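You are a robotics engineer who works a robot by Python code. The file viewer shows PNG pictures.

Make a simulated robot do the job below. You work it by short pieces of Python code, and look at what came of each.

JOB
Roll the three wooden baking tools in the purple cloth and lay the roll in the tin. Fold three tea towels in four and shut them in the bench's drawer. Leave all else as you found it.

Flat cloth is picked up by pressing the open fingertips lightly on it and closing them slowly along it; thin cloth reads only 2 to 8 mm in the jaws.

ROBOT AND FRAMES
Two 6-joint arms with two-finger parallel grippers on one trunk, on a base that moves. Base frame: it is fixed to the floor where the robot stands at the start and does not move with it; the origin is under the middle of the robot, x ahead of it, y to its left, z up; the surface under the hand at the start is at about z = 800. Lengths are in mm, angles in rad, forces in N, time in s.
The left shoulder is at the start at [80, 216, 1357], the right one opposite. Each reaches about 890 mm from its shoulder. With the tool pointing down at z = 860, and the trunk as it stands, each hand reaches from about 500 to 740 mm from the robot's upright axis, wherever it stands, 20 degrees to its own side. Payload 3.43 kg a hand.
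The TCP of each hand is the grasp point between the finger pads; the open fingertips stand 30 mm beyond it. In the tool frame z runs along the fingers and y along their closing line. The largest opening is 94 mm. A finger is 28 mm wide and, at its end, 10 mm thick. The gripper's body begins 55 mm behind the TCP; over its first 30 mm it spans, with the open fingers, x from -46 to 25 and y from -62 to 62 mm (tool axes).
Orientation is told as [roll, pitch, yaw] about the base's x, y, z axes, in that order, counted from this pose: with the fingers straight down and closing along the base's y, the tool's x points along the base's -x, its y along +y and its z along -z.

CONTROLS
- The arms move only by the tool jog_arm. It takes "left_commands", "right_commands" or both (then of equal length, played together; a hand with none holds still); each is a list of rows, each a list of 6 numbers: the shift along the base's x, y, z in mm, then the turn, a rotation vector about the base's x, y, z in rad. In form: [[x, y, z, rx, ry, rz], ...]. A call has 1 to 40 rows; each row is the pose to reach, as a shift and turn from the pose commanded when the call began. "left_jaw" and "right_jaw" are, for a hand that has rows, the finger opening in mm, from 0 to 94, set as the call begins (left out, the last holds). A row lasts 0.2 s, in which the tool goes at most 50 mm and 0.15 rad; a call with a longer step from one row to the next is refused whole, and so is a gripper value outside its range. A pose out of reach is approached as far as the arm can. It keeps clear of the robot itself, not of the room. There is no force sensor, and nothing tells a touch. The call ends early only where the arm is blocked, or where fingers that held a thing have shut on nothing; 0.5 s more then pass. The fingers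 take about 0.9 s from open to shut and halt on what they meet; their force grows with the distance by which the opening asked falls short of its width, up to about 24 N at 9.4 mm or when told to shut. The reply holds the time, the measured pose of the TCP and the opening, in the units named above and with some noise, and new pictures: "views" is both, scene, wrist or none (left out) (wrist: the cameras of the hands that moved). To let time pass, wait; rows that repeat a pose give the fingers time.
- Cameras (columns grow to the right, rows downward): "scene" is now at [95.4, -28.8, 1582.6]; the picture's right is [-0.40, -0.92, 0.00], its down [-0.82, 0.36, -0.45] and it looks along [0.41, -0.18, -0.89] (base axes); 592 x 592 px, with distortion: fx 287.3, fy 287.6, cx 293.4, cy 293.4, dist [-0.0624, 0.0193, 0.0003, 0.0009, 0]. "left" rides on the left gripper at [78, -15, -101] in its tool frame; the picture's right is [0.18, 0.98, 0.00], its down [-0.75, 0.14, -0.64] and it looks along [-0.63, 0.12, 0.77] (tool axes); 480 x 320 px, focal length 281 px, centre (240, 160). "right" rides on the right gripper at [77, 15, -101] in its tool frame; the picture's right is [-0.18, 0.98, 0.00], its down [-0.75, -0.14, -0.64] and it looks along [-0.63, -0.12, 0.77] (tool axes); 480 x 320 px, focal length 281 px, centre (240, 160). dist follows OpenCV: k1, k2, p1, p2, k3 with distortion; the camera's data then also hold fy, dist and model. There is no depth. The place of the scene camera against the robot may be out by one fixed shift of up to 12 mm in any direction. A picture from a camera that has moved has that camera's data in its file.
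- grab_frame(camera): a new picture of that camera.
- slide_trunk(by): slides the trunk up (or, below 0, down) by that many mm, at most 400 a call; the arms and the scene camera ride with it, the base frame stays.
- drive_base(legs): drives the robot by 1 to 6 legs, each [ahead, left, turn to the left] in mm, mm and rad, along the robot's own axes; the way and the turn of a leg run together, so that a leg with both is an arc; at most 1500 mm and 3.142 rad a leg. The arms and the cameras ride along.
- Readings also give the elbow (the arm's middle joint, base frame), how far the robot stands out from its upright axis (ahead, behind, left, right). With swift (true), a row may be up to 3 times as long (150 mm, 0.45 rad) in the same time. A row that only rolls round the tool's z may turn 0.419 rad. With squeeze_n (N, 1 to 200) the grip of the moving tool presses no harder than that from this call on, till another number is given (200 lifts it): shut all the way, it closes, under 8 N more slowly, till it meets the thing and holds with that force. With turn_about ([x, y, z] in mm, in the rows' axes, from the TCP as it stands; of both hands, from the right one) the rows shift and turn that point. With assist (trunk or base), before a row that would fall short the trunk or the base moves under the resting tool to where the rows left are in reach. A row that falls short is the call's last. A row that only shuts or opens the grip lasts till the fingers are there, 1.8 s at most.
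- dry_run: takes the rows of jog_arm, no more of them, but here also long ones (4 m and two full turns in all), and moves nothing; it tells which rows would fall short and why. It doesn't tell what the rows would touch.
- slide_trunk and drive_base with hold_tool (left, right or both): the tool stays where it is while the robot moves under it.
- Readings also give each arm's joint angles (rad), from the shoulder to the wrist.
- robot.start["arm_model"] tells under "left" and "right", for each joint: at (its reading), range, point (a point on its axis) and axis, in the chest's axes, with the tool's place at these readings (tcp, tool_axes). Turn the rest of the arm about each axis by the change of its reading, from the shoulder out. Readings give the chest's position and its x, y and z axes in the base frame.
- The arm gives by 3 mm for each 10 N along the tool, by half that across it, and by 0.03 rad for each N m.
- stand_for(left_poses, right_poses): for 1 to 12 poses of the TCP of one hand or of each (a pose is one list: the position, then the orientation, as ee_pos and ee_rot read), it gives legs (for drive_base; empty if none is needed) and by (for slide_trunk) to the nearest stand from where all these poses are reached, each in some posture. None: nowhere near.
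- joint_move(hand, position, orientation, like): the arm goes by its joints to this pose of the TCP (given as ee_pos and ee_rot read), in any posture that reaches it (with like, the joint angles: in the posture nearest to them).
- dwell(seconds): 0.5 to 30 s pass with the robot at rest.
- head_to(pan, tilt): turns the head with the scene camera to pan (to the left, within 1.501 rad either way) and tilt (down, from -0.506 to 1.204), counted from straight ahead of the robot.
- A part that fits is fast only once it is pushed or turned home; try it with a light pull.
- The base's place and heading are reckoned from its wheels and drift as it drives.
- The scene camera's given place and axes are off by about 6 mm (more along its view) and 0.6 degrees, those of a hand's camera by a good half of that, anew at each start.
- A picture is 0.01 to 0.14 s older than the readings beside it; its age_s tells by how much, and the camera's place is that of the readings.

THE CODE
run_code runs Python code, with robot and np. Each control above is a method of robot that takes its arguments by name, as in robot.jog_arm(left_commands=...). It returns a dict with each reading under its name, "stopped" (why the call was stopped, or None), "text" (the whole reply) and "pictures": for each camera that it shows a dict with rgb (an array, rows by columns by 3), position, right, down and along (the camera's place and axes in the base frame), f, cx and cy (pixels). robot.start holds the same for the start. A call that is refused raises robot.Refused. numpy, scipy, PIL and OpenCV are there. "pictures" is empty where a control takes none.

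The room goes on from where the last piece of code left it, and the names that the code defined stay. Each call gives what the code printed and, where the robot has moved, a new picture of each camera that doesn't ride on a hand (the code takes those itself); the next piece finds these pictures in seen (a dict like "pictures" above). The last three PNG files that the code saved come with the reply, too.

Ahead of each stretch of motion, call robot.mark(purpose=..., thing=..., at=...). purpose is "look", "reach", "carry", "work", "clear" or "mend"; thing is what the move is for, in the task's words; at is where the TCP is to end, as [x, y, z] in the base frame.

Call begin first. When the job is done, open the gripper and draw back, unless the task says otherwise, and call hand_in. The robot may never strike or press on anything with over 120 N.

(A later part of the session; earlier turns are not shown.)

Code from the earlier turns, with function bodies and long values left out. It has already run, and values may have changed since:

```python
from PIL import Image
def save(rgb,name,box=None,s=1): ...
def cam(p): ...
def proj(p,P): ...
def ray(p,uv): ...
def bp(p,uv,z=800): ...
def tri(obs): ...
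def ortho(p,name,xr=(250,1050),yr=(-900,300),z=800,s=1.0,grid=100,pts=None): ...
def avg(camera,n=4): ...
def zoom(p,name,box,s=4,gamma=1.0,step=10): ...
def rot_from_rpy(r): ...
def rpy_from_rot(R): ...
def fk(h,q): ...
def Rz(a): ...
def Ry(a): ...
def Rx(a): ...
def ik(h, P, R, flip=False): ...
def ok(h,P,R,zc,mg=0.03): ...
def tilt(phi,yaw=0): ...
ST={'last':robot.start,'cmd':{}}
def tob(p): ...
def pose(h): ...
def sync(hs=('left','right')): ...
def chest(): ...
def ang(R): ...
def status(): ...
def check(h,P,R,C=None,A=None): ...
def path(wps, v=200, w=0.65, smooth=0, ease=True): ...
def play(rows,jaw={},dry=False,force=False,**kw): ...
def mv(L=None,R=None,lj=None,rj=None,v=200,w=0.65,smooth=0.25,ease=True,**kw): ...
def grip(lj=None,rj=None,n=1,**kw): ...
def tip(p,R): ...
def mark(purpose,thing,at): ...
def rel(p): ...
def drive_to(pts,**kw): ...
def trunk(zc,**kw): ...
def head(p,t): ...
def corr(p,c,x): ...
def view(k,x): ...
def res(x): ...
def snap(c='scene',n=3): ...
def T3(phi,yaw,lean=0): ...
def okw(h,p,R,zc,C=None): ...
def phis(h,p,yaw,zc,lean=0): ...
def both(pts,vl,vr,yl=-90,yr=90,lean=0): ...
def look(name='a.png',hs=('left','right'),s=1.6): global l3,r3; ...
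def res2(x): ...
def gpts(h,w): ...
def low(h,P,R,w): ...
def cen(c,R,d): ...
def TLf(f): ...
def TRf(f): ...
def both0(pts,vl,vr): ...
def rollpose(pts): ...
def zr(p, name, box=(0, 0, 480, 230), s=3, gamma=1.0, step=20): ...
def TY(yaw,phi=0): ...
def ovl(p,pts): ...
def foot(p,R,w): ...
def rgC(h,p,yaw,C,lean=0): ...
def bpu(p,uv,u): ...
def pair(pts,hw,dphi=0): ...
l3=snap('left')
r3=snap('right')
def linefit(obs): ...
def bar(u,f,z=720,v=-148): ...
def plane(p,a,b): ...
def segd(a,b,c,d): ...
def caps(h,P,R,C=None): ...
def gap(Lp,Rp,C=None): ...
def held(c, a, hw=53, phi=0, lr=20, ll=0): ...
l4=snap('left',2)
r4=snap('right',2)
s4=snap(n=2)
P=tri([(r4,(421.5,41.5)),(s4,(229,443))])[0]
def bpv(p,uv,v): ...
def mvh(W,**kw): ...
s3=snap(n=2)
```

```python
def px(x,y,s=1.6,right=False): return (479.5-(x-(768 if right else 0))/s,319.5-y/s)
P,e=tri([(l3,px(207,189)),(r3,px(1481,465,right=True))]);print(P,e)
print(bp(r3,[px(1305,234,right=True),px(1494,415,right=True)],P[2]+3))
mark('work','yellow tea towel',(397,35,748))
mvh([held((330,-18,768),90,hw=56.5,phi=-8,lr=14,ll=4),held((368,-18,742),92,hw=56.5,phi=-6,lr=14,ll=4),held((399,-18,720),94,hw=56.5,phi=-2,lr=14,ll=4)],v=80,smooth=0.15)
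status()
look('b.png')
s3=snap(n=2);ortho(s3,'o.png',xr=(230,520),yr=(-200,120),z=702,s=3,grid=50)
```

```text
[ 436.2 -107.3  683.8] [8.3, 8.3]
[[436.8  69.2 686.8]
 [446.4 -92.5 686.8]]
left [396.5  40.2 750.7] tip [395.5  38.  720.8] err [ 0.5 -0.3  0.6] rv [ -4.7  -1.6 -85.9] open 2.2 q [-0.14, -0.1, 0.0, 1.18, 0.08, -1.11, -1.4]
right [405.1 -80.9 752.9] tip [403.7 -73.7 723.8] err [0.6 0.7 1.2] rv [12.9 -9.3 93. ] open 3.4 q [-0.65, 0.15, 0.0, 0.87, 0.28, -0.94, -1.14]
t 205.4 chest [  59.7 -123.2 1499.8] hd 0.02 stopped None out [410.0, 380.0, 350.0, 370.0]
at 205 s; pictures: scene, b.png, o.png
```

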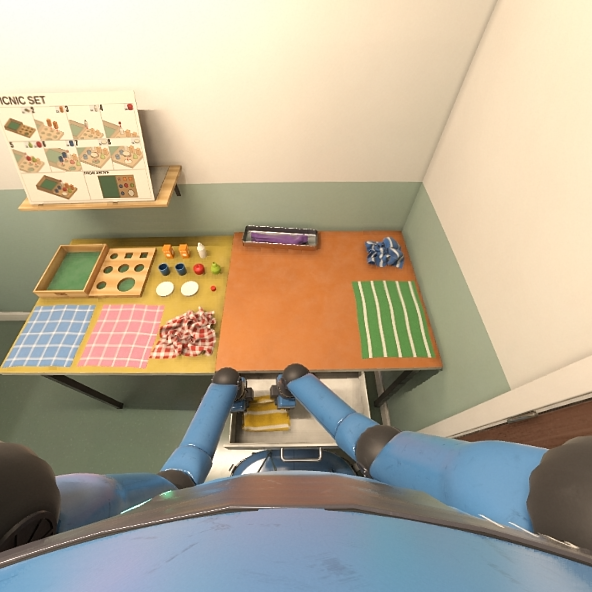

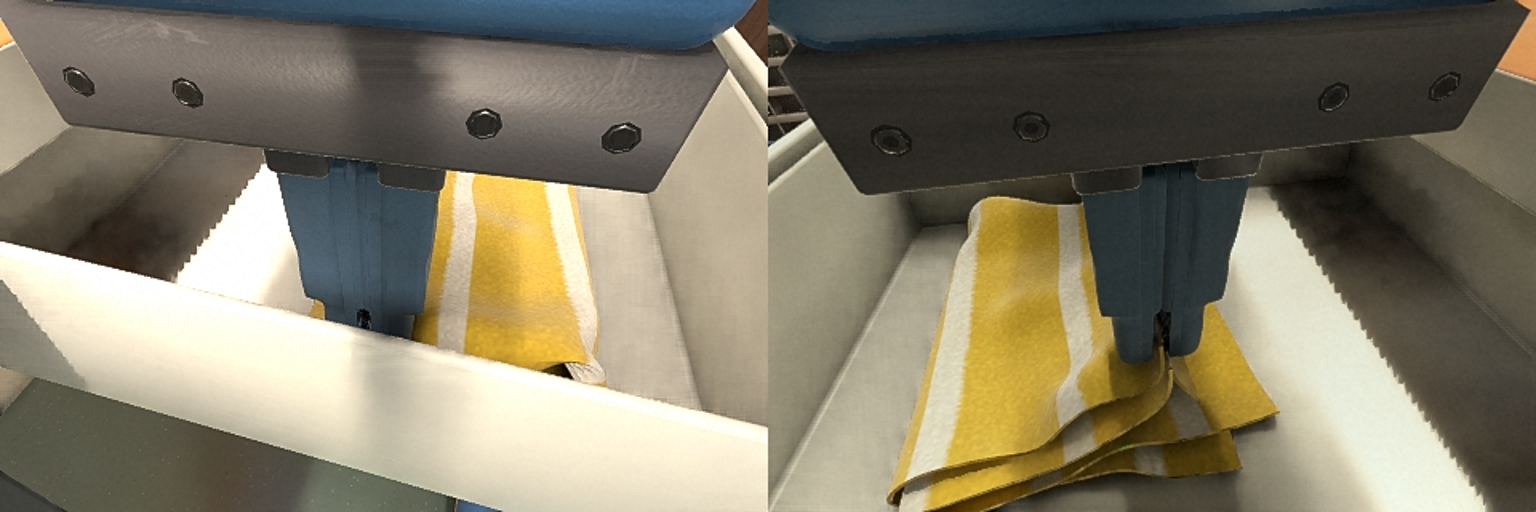

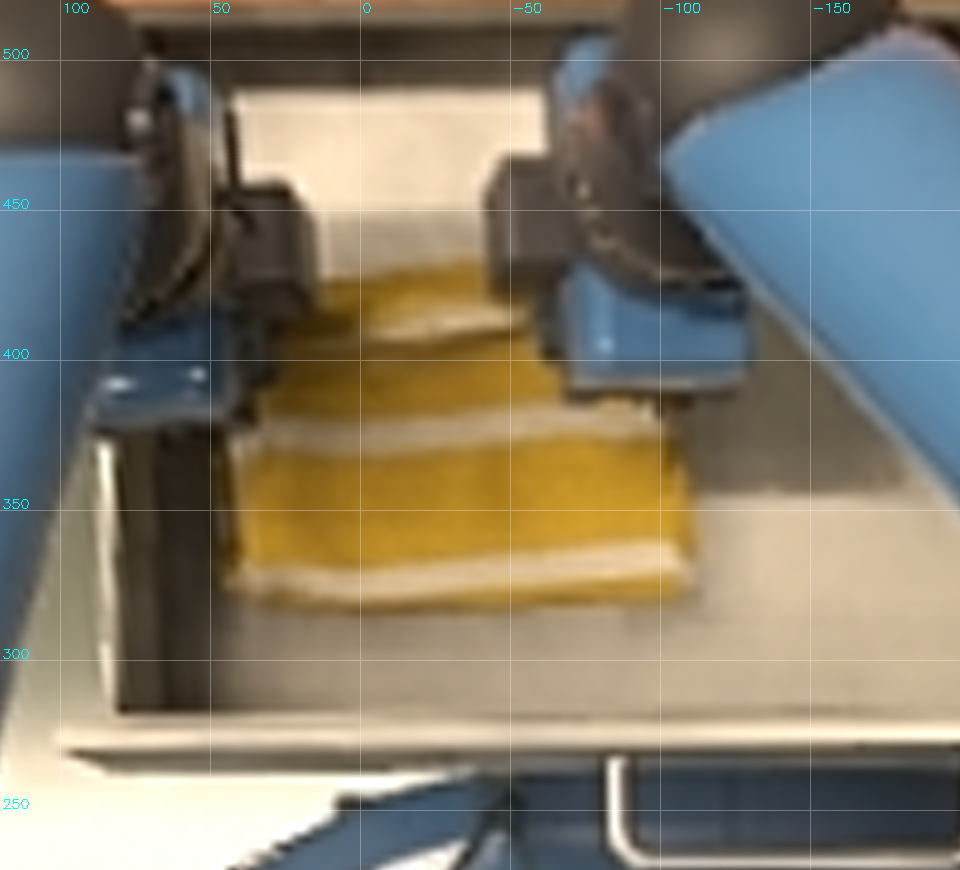

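```python
mark('clear','yellow tea towel',(400,35,870))
mvh([held((400,-19,711),94,hw=56.5,phi=0,lr=14,ll=3)],v=50)
grip(44,44,n=2)
look('b.png')
mvh([held((405,-20,780),94,hw=58,phi=0,lr=12,ll=3),held((400,-40,850),92,hw=75,phi=6,lr=8,ll=3)],v=[90,140])
status()
look('a.png')
s3=snap(n=3);ortho(s3,'o.png',xr=(230,520),yr=(-200,120),z=702,s=3,grid=50)
```

```text
left [394.   36.8 880.9] tip [397.3  35.2 851.1] err [-0.2  0.3  1.4] rv [  2.2  -7.4 -88. ] open 44.0 q [-0.19, -0.32, 0.0, 1.82, 0.04, -1.38, -1.36]
right [ 400.1 -119.4  882.5] tip [ 402.9 -115.2  852.9] err [ 0.7 -0.3  1.1] rv [  1.9 -10.6  92. ] open 43.4 q [-0.67, -0.12, 0.0, 1.65, 0.05, -1.37, -0.95]
t 209.6 chest [  59.6 -123.3 1499.8] hd 0.02 stopped None out [380.0, 380.0, 350.0, 370.0]
at 210 s; pictures: scene, b.png, a.png, o.png
```

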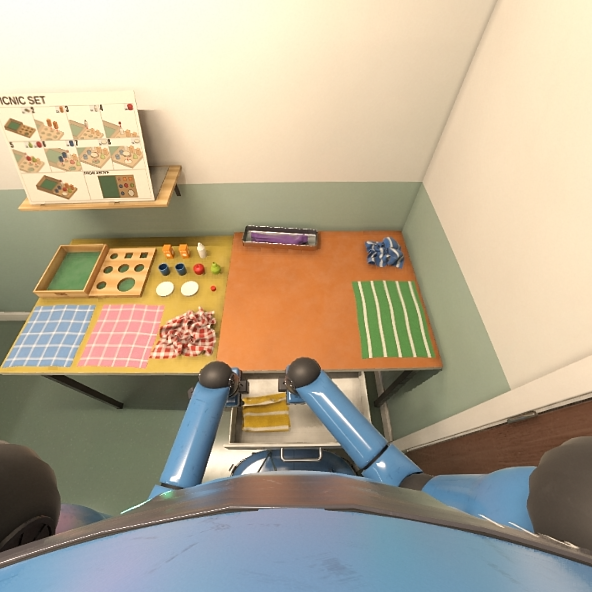

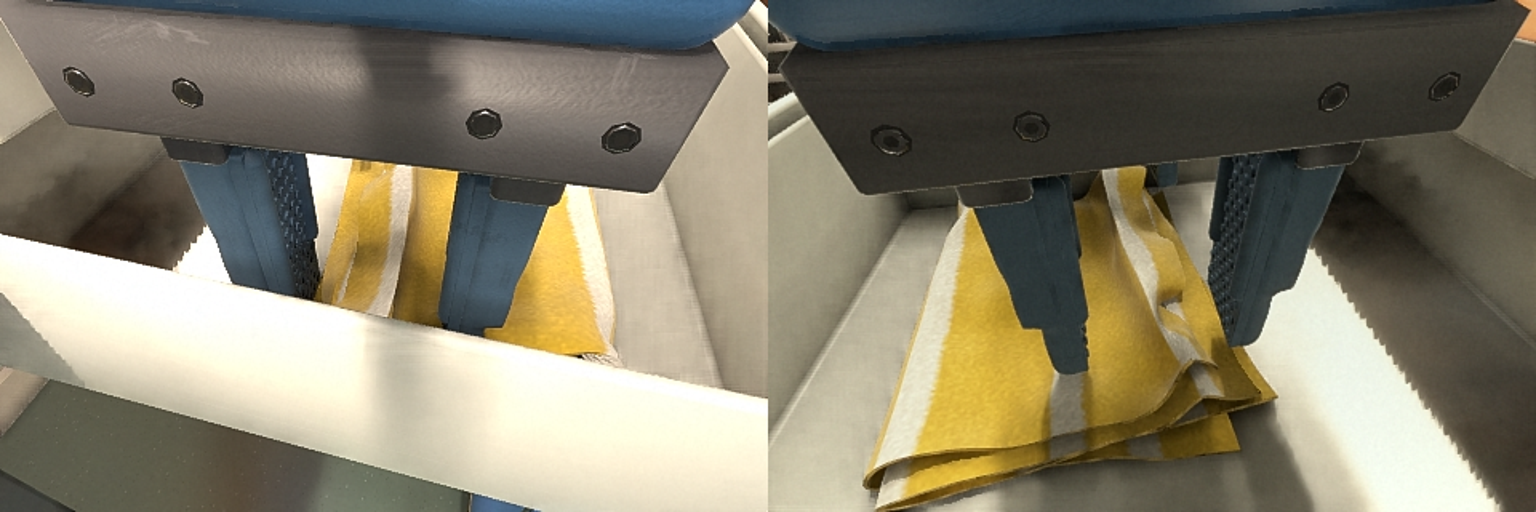

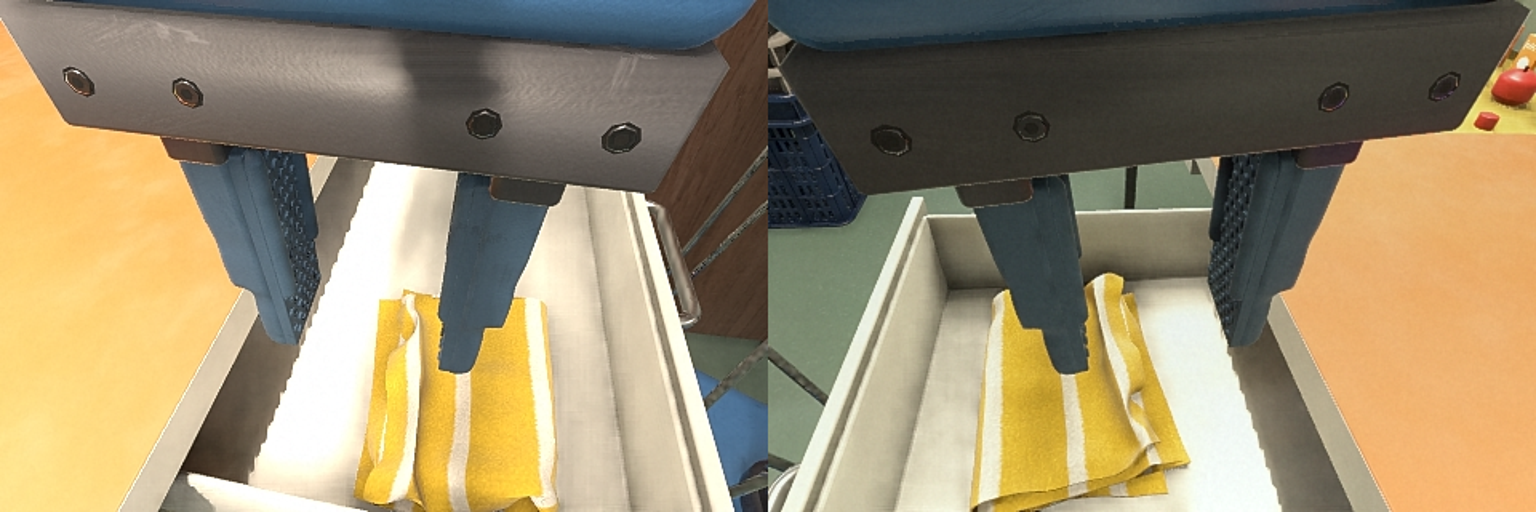

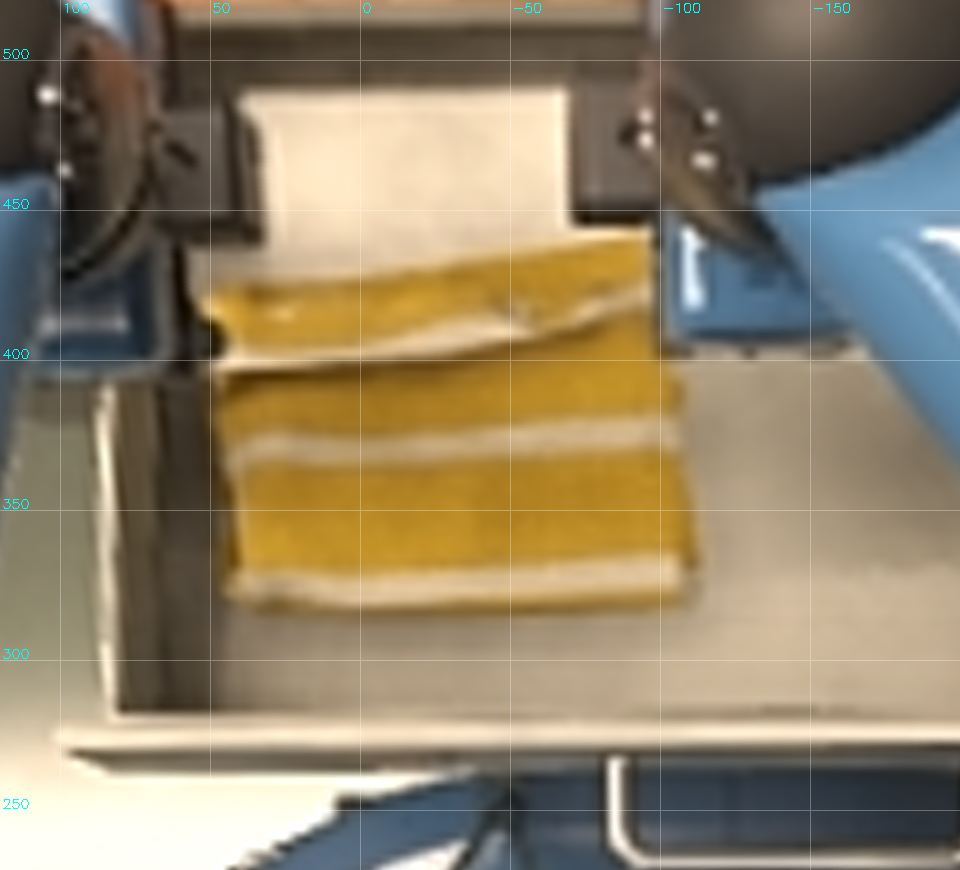

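```python
V0=T3(0,0)
mark('reach','green tea towel',(665,-420,865))
mv([tip((440,-20,910),T3(8,-55)),tip((520,-175,950),T3(8,0))],[tip((470,-220,910),T3(8,55)),tip((665,-420,935),T3(3,0))],lj=28,rj=28,v=230,w=0.72)
trunk(1400)
mv(None,[tip((665,-420,812),V0),tip((665,-420,799.7),V0)],v=[80,30],smooth=0.1)
status()
s3=snap(n=2);ortho(s3,'o.png',xr=(460,900),yr=(-660,-100),z=801,s=2,grid=50)
```

```text
left [ 515.7 -175.1  881.3] tip [ 519.9 -175.2  851.6] err [-0.2  0.1 -0.4] rv [-0.2 -8.   0. ] open 27.7 q [-0.65, 0.23, 0.0, 1.54, -0.08, -1.66, 0.64]
right [ 665.1 -420.1  831.1] tip [ 665.1 -420.1  801.1] err [ 0.1 -0.1  1.4] rv [ 0.1 -0.  -0.1] open 28.3 q [0.15, 0.55, 0.0, 0.9, 0.0, -1.45, -0.15]
t 215.6 chest [  59.2 -123.3 1400.4] hd 0.02 stopped None out [650.0, 380.0, 350.0, 370.0]
at 216 s; pictures: scene, o.png
```

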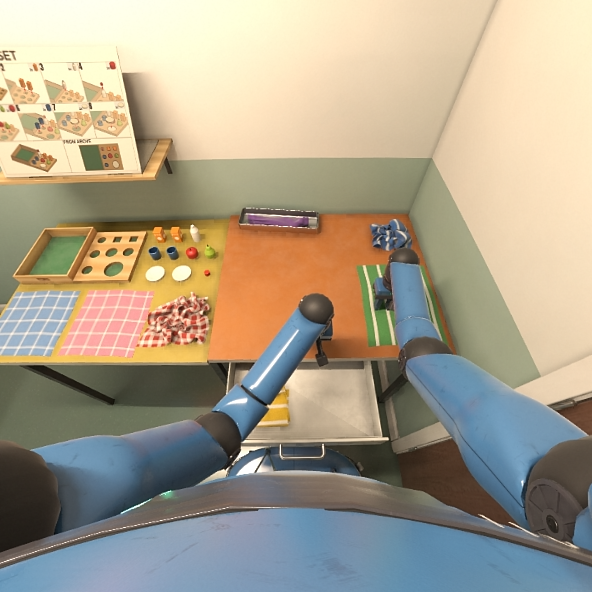

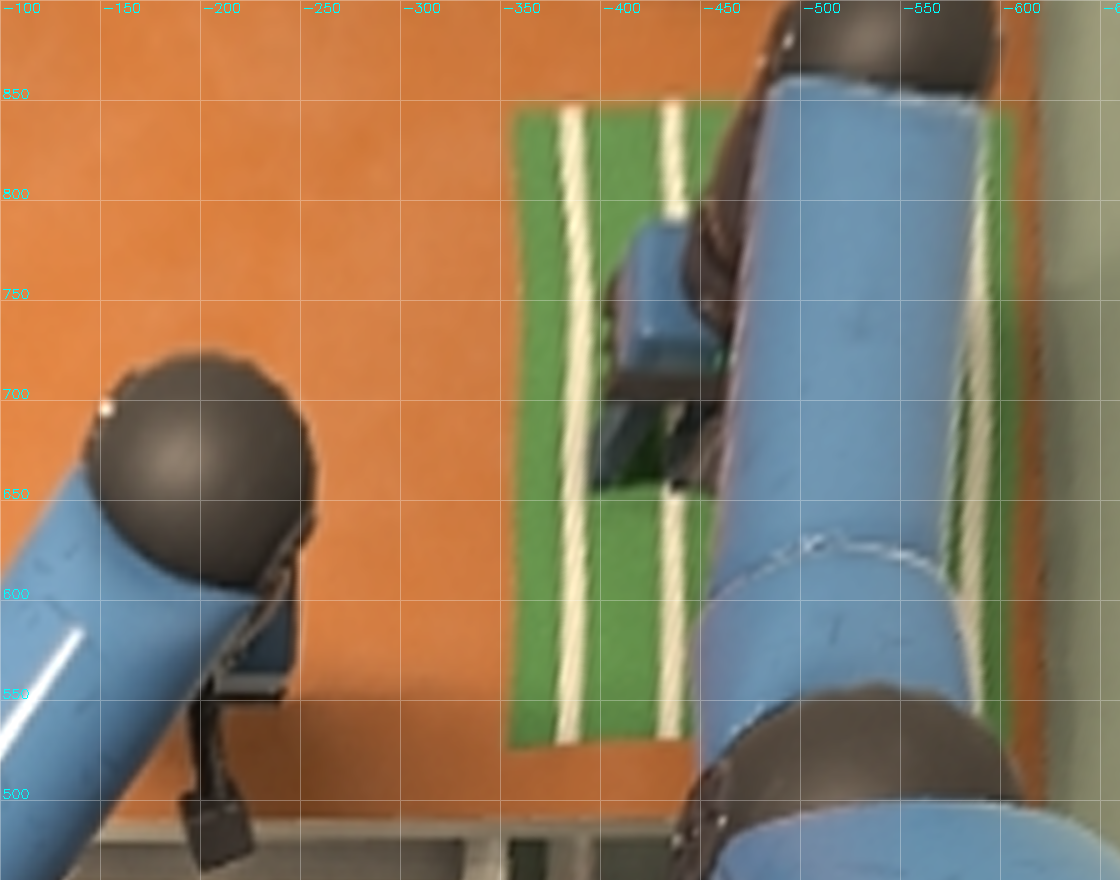

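```python
print(gap(ST['cmd']['left'],tip((665,-280,800),V0)))
mark('work','green tea towel',(665,-280,830))
mv(None,[tip((665,-280,799.7),V0)],v=90)
mark('reach','green tea towel',(530,-445,865))
mv([tip((521,-177,851),T3(8,0)),tip((532,-238,838),T3(5,0))],[tip((660,-290,835),V0),tip((535,-445,838),T3(5,0))],v=[110,200])
status()
s3=snap(n=2);ortho(s3,'o.png',xr=(460,900),yr=(-660,-100),z=801,s=2,grid=50)
l4=snap('left');r4=snap('right')
a=ortho(l4,'l.png',xr=(490,620),yr=(-320,-180),z=801,s=4.5,grid=20)
b=ortho(r4,'r.png',xr=(490,620),yr=(-520,-380),z=801,s=4.5,grid=20)
Image.fromarray(np.hstack([np.array(Image.open('l.png')),np.array(Image.open('r.png'))])).save('r.png')
```

```text
(37, 'wrist', 'fore')
left [ 529.5 -238.   866.5] tip [ 532.2 -237.9  836.6] err [ 0.1  0.  -1.4] rv [ 0.2 -5.2  0. ] open 27.7 q [-0.73, 0.41, 0.0, 1.24, -0.06, -1.58, 0.72]
right [ 532.5 -444.6  866.8] tip [ 535.1 -444.6  836.9] err [ 0.1  0.4 -1.1] rv [ 0.1 -5.   0. ] open 28.3 q [0.28, 0.09, 0.0, 1.68, 0.03, -1.69, -0.27]
t 220.4 chest [  59.8 -123.4 1400.3] hd 0.03 stopped None out [510.0, 380.0, 350.0, 370.0]
at 220 s; pictures: scene, o.png, l.png, r.png
```

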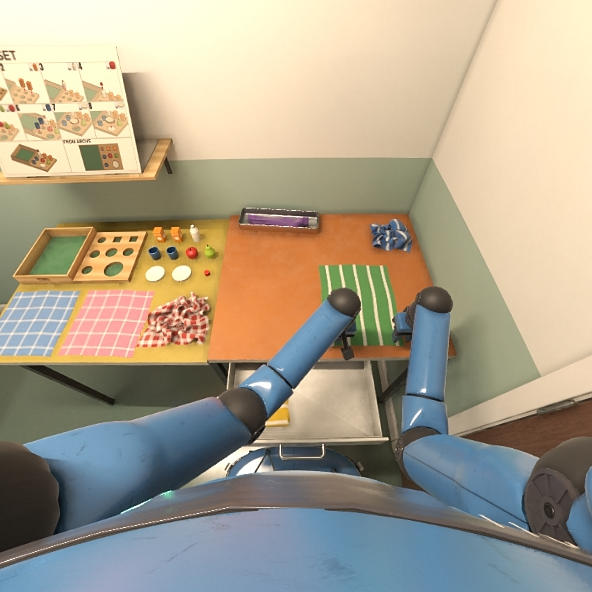

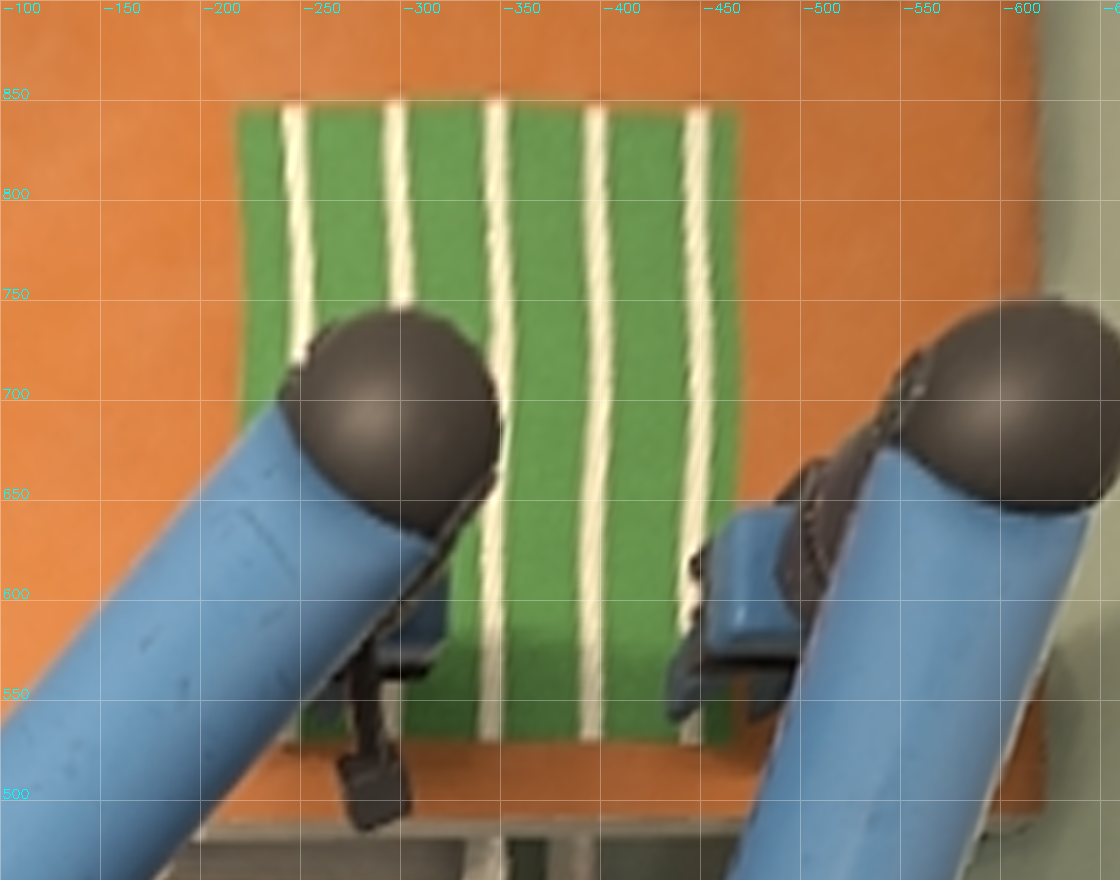

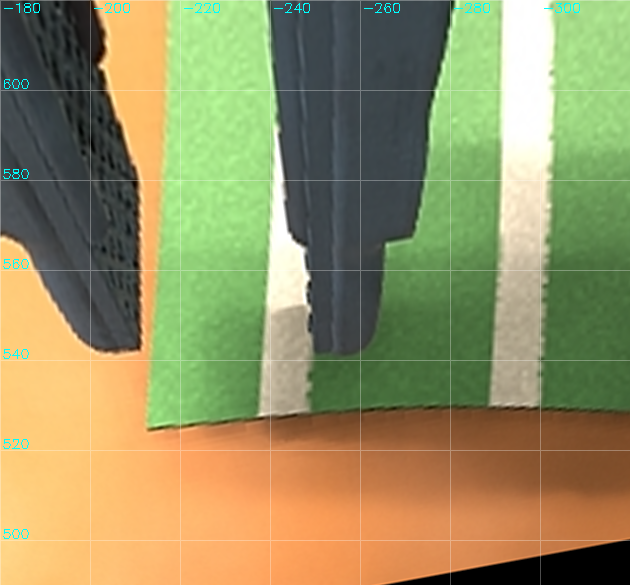

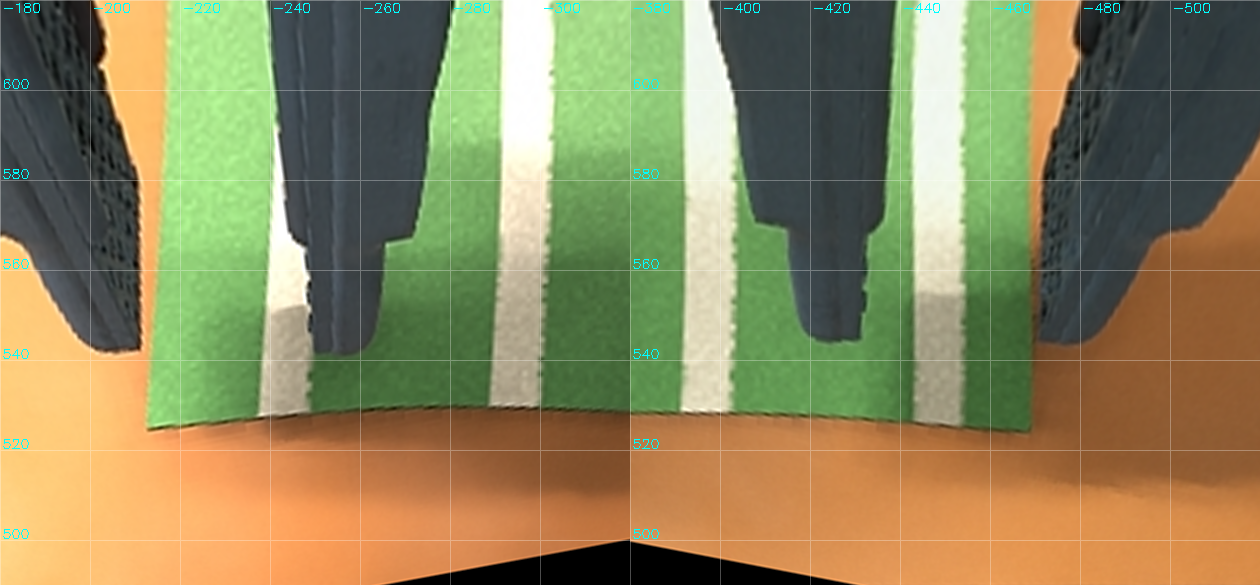

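```python
mark('reach','green tea towel',(534,-234,830))
mv([tip((534,-234.5,813),V0),tip((534,-234.5,799.5),V0)],[tip((534,-447.5,813),V0),tip((534,-447.5,799.5),V0)],v=[80,30],smooth=0.1)
status()
mark('work','green tea towel',(534,-246,830))
ds=(1,3.5,6,8.5,11,12,12)
play({'left':[tip((534,-234.5-d,799.3),V0) for d in ds],'right':[tip((534,-447.5+d,799.3),V0) for d in ds]},{'left':0,'right':0},squeeze_n=7)
status()
look('a.png')
```

```text
left [ 533.9 -234.8  831.7] tip [ 534.  -234.7  801.7] err [-0.1 -0.3  2.2] rv [ 0.1 -0.2  0. ] open 27.7 q [-0.69, 0.48, 0.0, 1.02, -0.0, -1.5, 0.69]
right [ 533.7 -447.5  831.5] tip [ 533.8 -447.4  801.5] err [-0.3  0.   2. ] rv [ 0.1 -0.2  0. ] open 28.3 q [0.27, 0.15, 0.0, 1.5, 0.0, -1.65, -0.27]
t 221.8 chest [  58.1 -122.9 1400.6] hd 0.02 stopped None out [530.0, 380.0, 350.0, 370.0]
left [ 534.2 -245.6  831.5] tip [ 534.3 -245.7  801.5] err [0.2 0.9 2.2] rv [-0.2 -0.1  0.2] open 11.2 q [-0.71, 0.5, 0.0, 0.98, 0.0, -1.48, 0.71]
right [ 534.1 -435.5  831.4] tip [ 534.2 -435.5  801.4] err [ 0.1 -0.   2.1] rv [ 0.1 -0.2 -0.2] open 3.1 q [0.24, 0.14, 0.0, 1.51, 0.0, -1.65, -0.24]
t 223.6 chest [  57.9 -122.4 1400.3] hd 0.03 stopped None out [530.0, 380.0, 350.0, 370.0]
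at 224 s; pictures: scene, a.png
```

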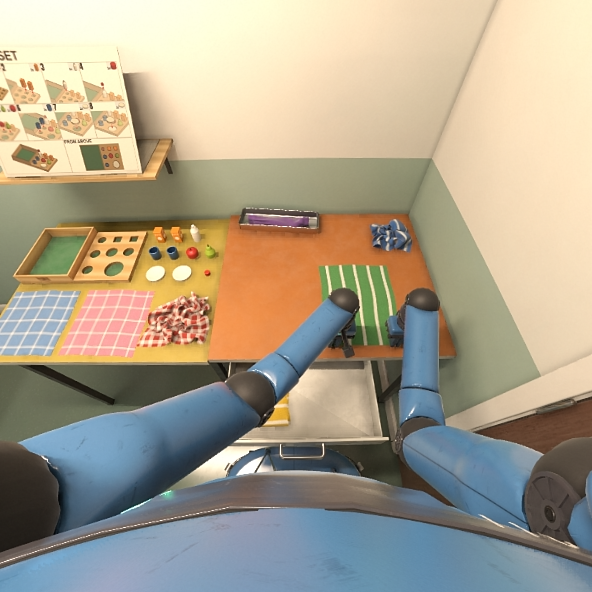

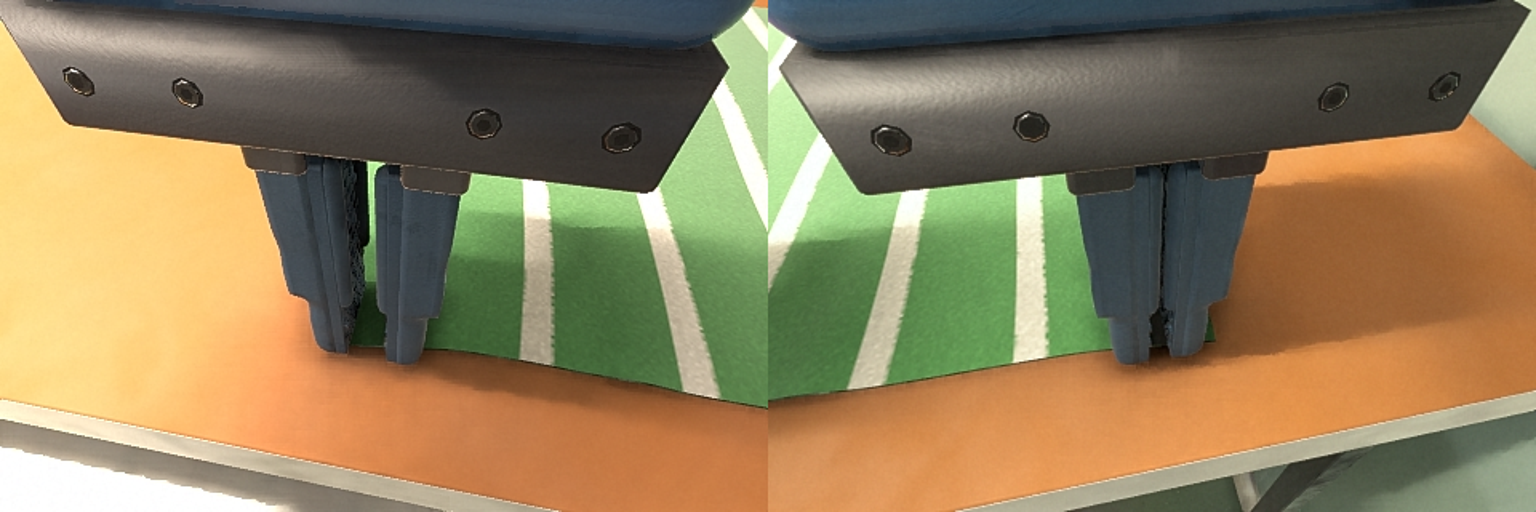

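```python
l4=snap('left');r4=snap('right')
zr(l4,'l.png',(130,60,310,170),4.4,0.6);zr(r4,'r.png',(170,60,350,170),4.4,0.6)
Image.fromarray(np.hstack([np.array(Image.open('l.png')),np.array(Image.open('r.png'))])).save('a.png')
ortho(l4,'l.png',xr=(490,620),yr=(-360,-180),z=801,s=4.5,grid=20)
ortho(r4,'r.png',xr=(490,620),yr=(-500,-320),z=801,s=4.5,grid=20)
Image.fromarray(np.hstack([np.array(Image.open('l.png')),np.array(Image.open('r.png'))])).save('r.png');Image.open('a.png').save('a.png')
```

```text
at 224 s; pictures: l.png, r.png, a.png
```

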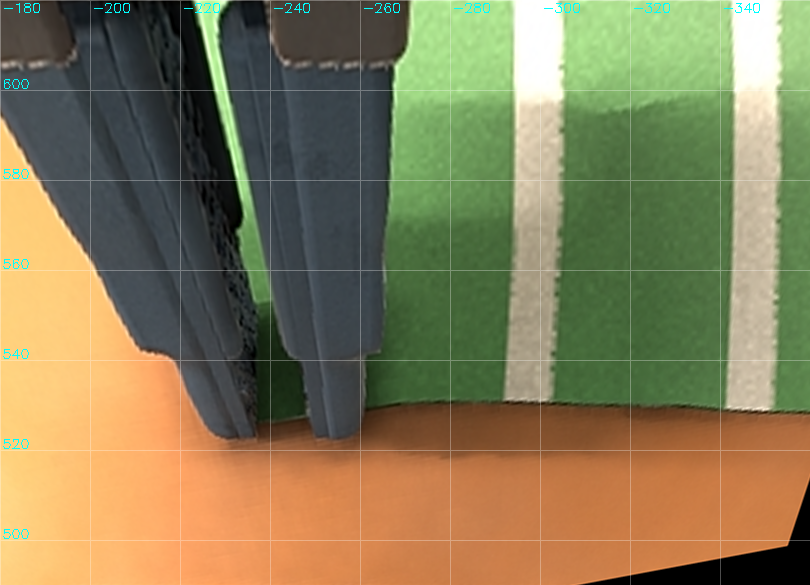

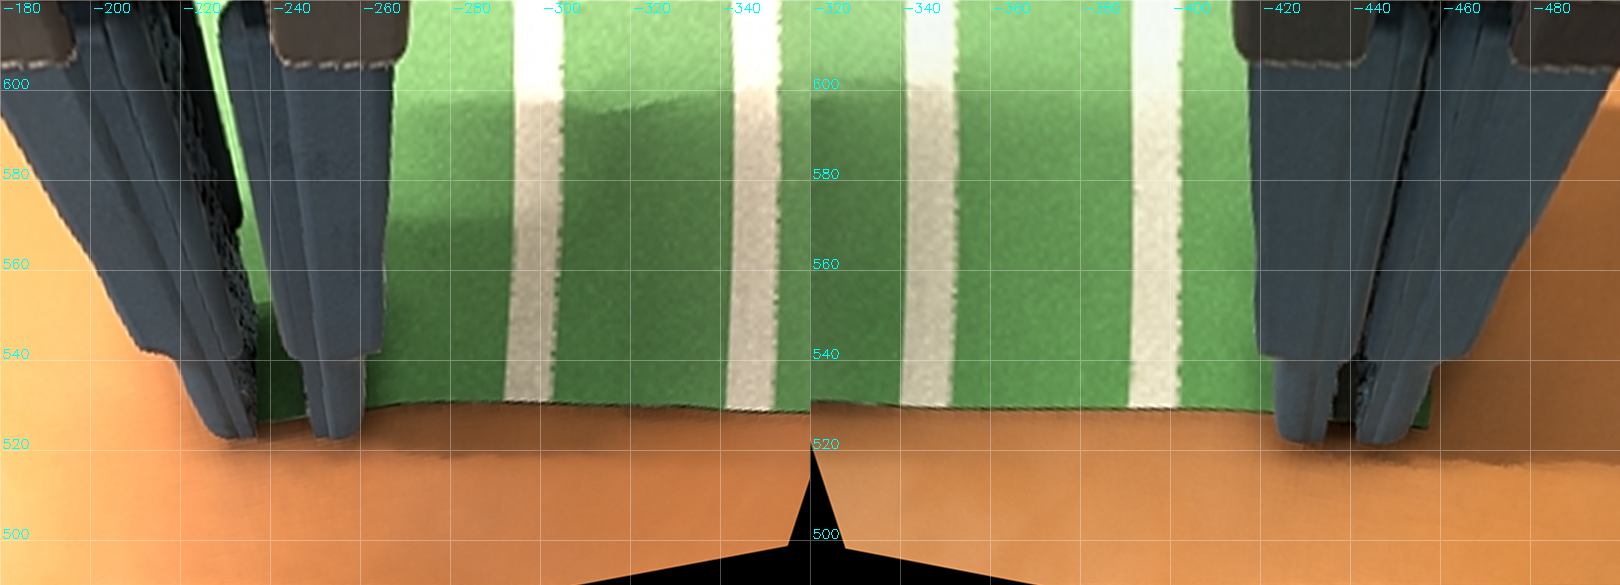

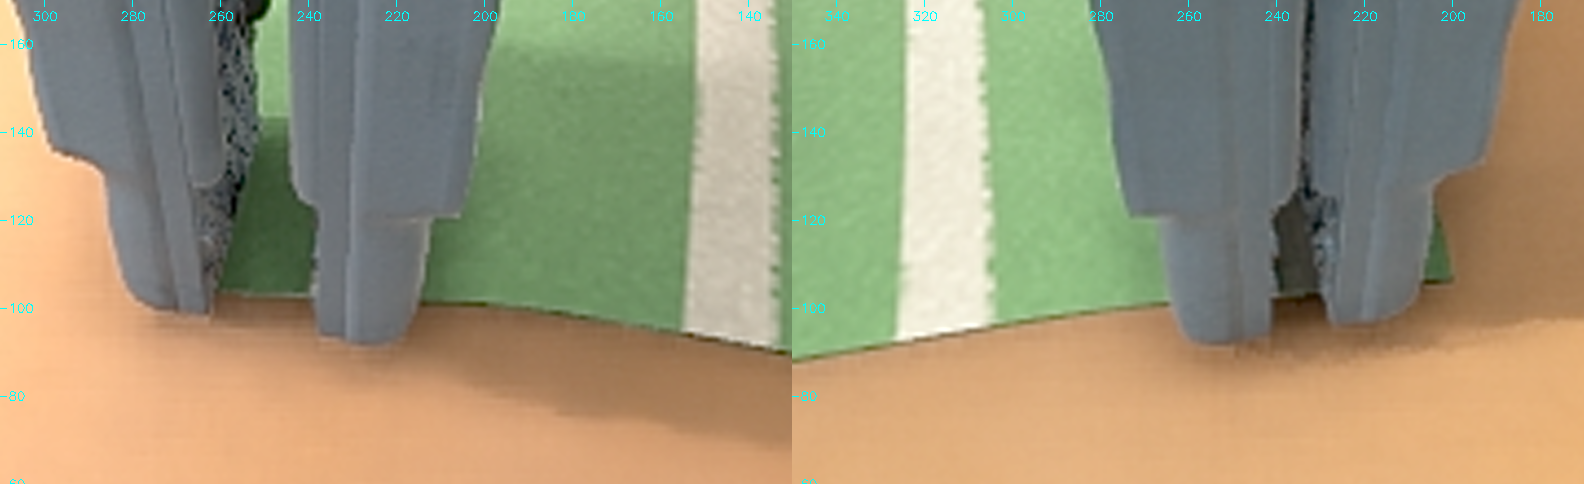

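```python
mark('mend','green tea towel',(538,-241,833))
TG=T3(16,0)
mv([tip((538,-243,812),T3(8,0)),tip((543,-241,818),TG)],[tip((538,-438,812),T3(8,0)),tip((543,-441,818),TG)],v=50,smooth=0.1)
grip(38,38,n=1,squeeze_n=20)
l4=snap('left');r4=snap('right')
ortho(l4,'l.png',xr=(490,620),yr=(-320,-180),z=801,s=4.5,grid=20)
ortho(r4,'r.png',xr=(490,620),yr=(-520,-380),z=801,s=4.5,grid=20)
Image.fromarray(np.hstack([np.array(Image.open('l.png')),np.array(Image.open('r.png'))])).save('r.png')
status()
```

```text
STOPPED stopped in row 3 (left hand): the held thing left the tool; the commanded pose is now the measured one clock: 224.8
left_ee_pos: [486.2, -328.5, 842.5]
left_ee_rot: [0.003, -0.208, -0.166]
left_opening: 0.0
left_joint angles: [-0.761, 0.377, 0.0, 1.206, -0.147, -1.435, 0.773]
left_elbow: [253.0, -67.0, 1077.0]
right_ee_pos: [453.0, -523.5, 842.4]
right_ee_rot: [0.0, -0.211, -0.175]
right_opening: 0.0
right_joint angles: [0.278, 0.024, 0.0, 1.677, 0.056, -1.497, -0.272]
right_elbow: [122.0, -377.0, 1039.0]
left joints allow a turn about the tool's z of: [3.665, -2.094]
right joints allow a turn about the tool's z of: [3.142, -2.618]
trunk travel left (down, up): [-732.0, 108.0]
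robot x, y, heading: [37.9, -132.7, -0.173]
stands out: [510.0, 380.0, 350.0, 370.0]
chest position: [39.0, -132.4, 1400.3]
chest axes: [[0.9858, -0.1681, -0.0011], [0.1681, 0.9858, 0.0004], [0.001, -0.0006, 1.0]]
head pan, tilt: [0.0, 0.977]
stopped in row 3 (left hand): the held thing left the tool; the commanded pose is now the measured one
Traceback (most recent call last):
  File "code80", line 4, in <module>
    mv([tip((538,-243,812),T3(8,0)),tip((543,-241,818),TG)],[tip((538,-438,812),T3(8,0)),tip((543,-441,818),TG)],v=50,smooth=0.1)
    ~~^^^^^^^^^^^^^^^^^^^^^^^^^^^^^^^^^^^^^^^^^^^^^^^^^^^^^^^^^^^^^^^^^^^^^^^^^^^^^^^^^^^^^^^^^^^^^^^^^^^^^^^^^^^^^^^^^^^^^^^^^^^
  File "code6", line 86, in mv
    return play(path(wps,v,w,smooth,ease),jaw,**kw)
  File "code6", line 78, in play
    print('STOPPED',r['stopped'],r['text']);sync(list(rows));raise Exception('stopped')
                                                             ^^^^^^^^^^^^^^^^^^^^^^^^^^
Exception: stopped
at 225 s; pictures: scene
```

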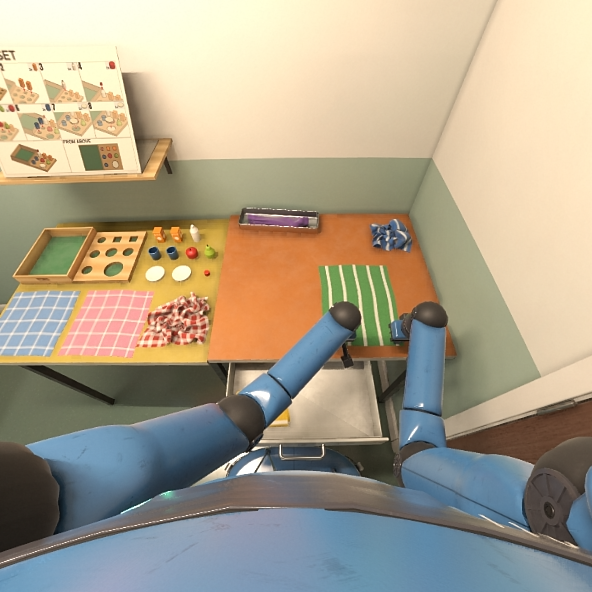

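```python
mv([tip((543,-241,816),TG)],[tip((543,-441,816),TG)],lj=38,rj=38,squeeze_n=20,v=30)
l4=snap('left');r4=snap('right')
ortho(l4,'l.png',xr=(490,620),yr=(-320,-180),z=801,s=4.5,grid=20)
ortho(r4,'r.png',xr=(490,620),yr=(-520,-380),z=801,s=4.5,grid=20)
Image.fromarray(np.hstack([np.array(Image.open('l.png')),np.array(Image.open('r.png'))])).save('r.png')
status()
```

```text
left [ 534.  -241.5  845.9] tip [ 542.3 -241.4  817.1] err [-0.7 -0.5  1.1] rv [  0.2 -16.    0.2] open 38.1 q [-0.78, 0.34, 0.0, 1.25, -0.2, -1.4, 0.8]
right [ 535.1 -440.8  845.3] tip [ 543.4 -440.8  816.5] err [0.4 0.2 0.5] rv [  0.  -16.1   0.1] open 38.1 q [0.29, -0.01, 0.0, 1.71, 0.08, -1.43, -0.3]
t 226.5 chest [  59.5 -123.4 1400.3] hd 0.02 stopped None out [500.0, 380.0, 350.0, 370.0]
at 227 s; pictures: scene, l.png, r.png
```

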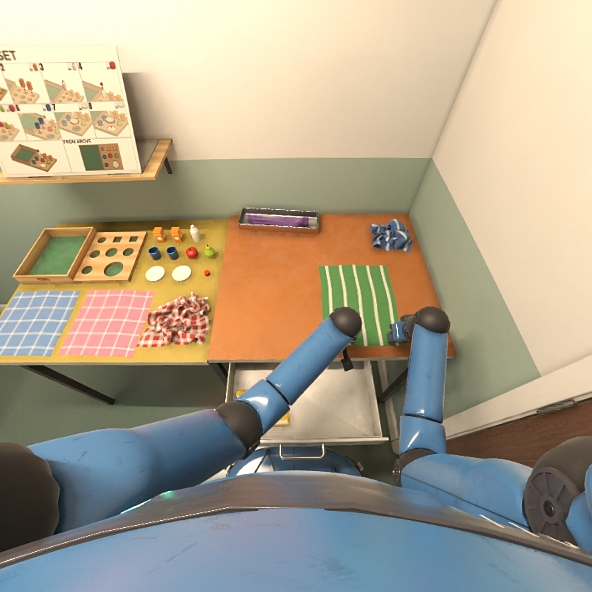

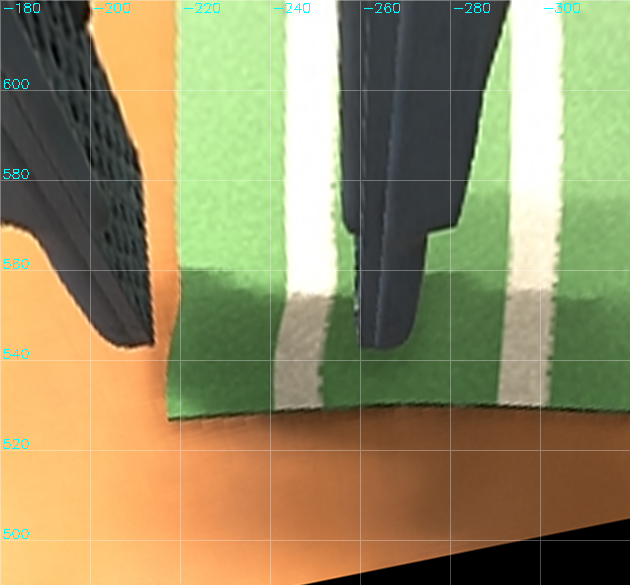

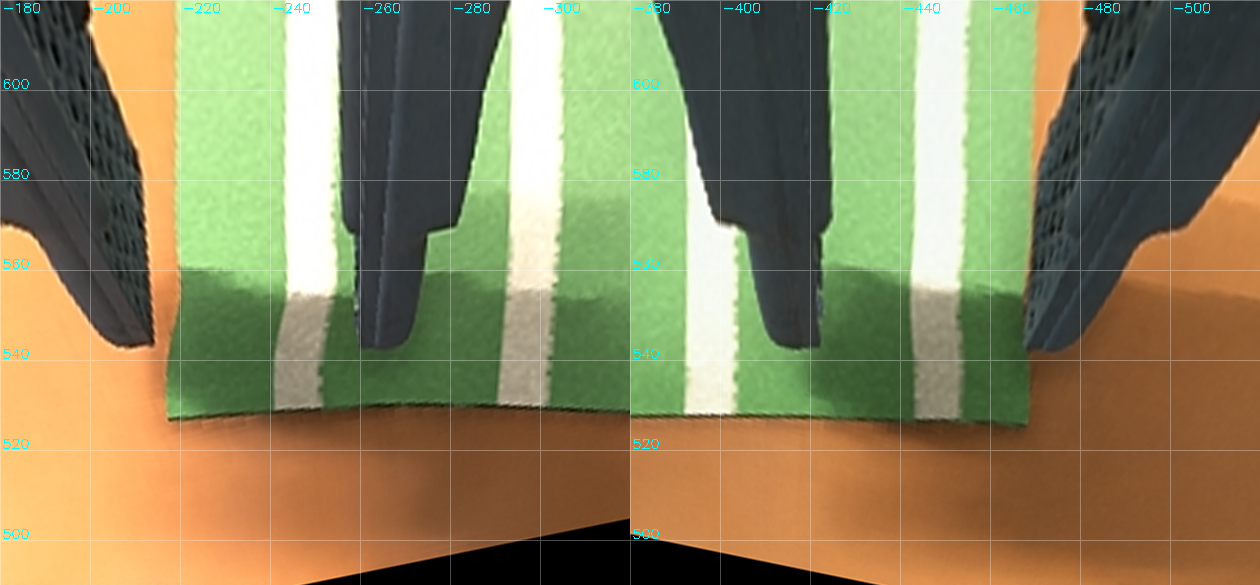

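```python
mv([tip((546,-245,802.3),TG)],[tip((546,-440,802.3),TG)],v=35)
status()
mark('work','green tea towel',(538,-260,832))
ds=(1,3.5,6,8.5,11,13.5,15,15)
play({'left':[tip((546,-245-d,802.3),TG) for d in ds],'right':[tip((546,-440+d,802.3),TG) for d in ds]},{'left':0,'right':0},squeeze_n=7)
status()
look('a.png')
```

```text
left [ 536.6 -244.6  834.2] tip [ 544.9 -244.5  805.4] err [-1.1  0.4  3.1] rv [  0.1 -16.1   0.2] open 38.1 q [-0.78, 0.36, 0.0, 1.18, -0.2, -1.35, 0.81]
right [ 537.8 -440.2  834. ] tip [ 546.1 -440.2  805.2] err [ 0.  -0.2  2.9] rv [  0.  -16.2   0.1] open 38.1 q [0.29, 0.0, 0.0, 1.66, 0.08, -1.39, -0.3]
t 227.5 chest [  58.2 -122.9 1400.5] hd 0.02 stopped None out [510.0, 380.0, 350.0, 370.0]
left [ 536.9 -260.1  834.2] tip [ 545.2 -260.2  805.4] err [-0.8 -0.1  3.1] rv [ -0.3 -16.1   0.1] open 2.8 q [-0.8, 0.4, 0.0, 1.13, -0.2, -1.34, 0.83]
right [ 538.2 -424.7  834.1] tip [ 546.5 -424.7  805.3] err [0.4 0.3 3. ] rv [ -0.  -16.2  -0.1] open 3.1 q [0.25, -0.01, 0.0, 1.68, 0.07, -1.39, -0.25]
t 230.0 chest [  58.7 -123.1 1400.3] hd 0.02 stopped None out [510.0, 380.0, 350.0, 370.0]
at 230 s; pictures: scene, a.png
```

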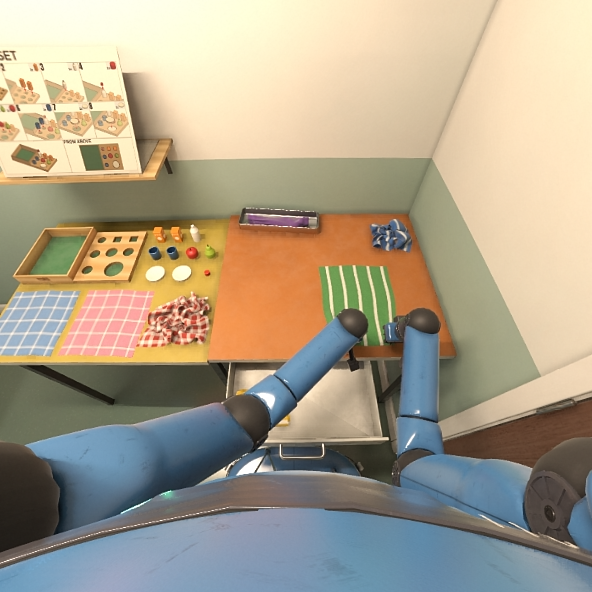

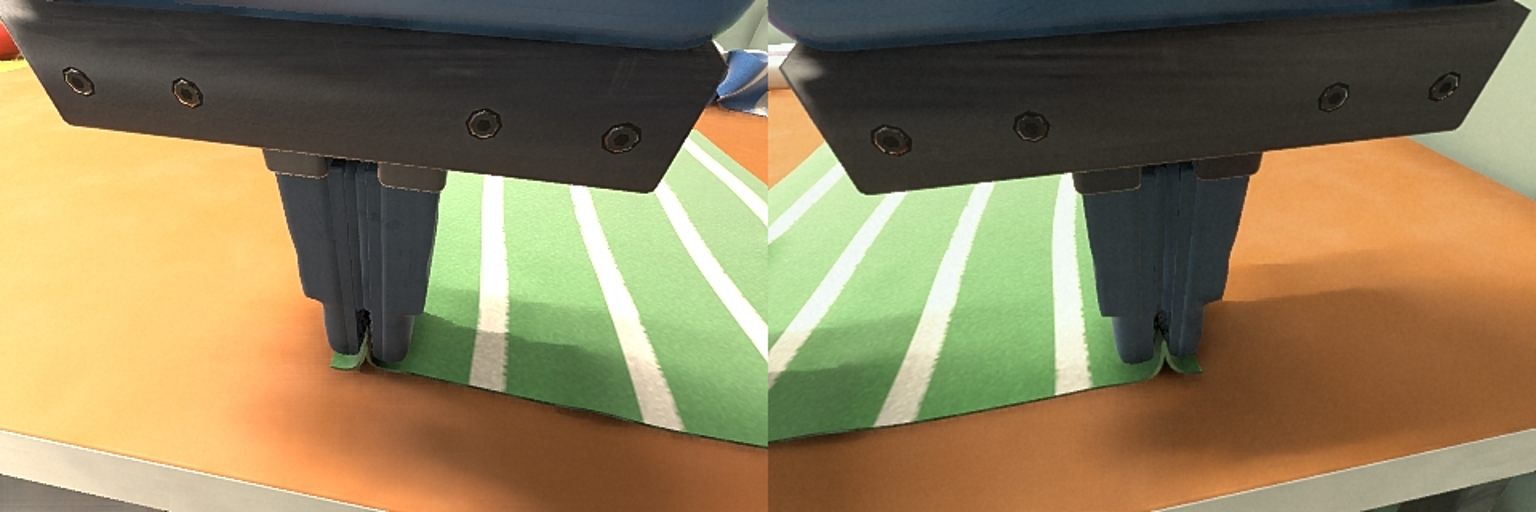

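```python
HW=81.5
mark('carry','green tea towel',(485,20,1140))
L,R=pair([(552,-340,835,17),(590,-280,920,20),(600,-200,1008,24)],HW)
mv(L,R,lj=0,rj=0,squeeze_n=20,v=[70,170,170])
trunk(1505)
L,R=pair([(560,-110,1115,22),(487,-62,1108,20)],HW);mv(L,R,v=140)
status()
look('a.png')
s3=snap(n=1);zoom(s3,'o.png',(180,240,400,420),5.5)
```

```text
left [ 476.3   19.3 1136.3] tip [ 486.6   19.3 1108.1] err [-0.5 -0.2  0.1] rv [  0.  -20.2   0. ] open 2.2 q [-0.27, -0.06, 0.0, 2.37, -0.1, -1.97, 0.21]
right [ 475.9 -143.5 1137.2] tip [ 486.3 -143.5 1109.1] err [-0.9  0.   1. ] rv [ -0.1 -20.4  -0.1] open 2.5 q [-0.64, 0.08, 0.0, 2.21, -0.23, -1.99, 0.51]
t 237.0 chest [  59.6 -123.3 1505.2] hd 0.02 stopped None out [440.0, 380.0, 350.0, 370.0]
at 238 s; pictures: scene, a.png, o.png
```

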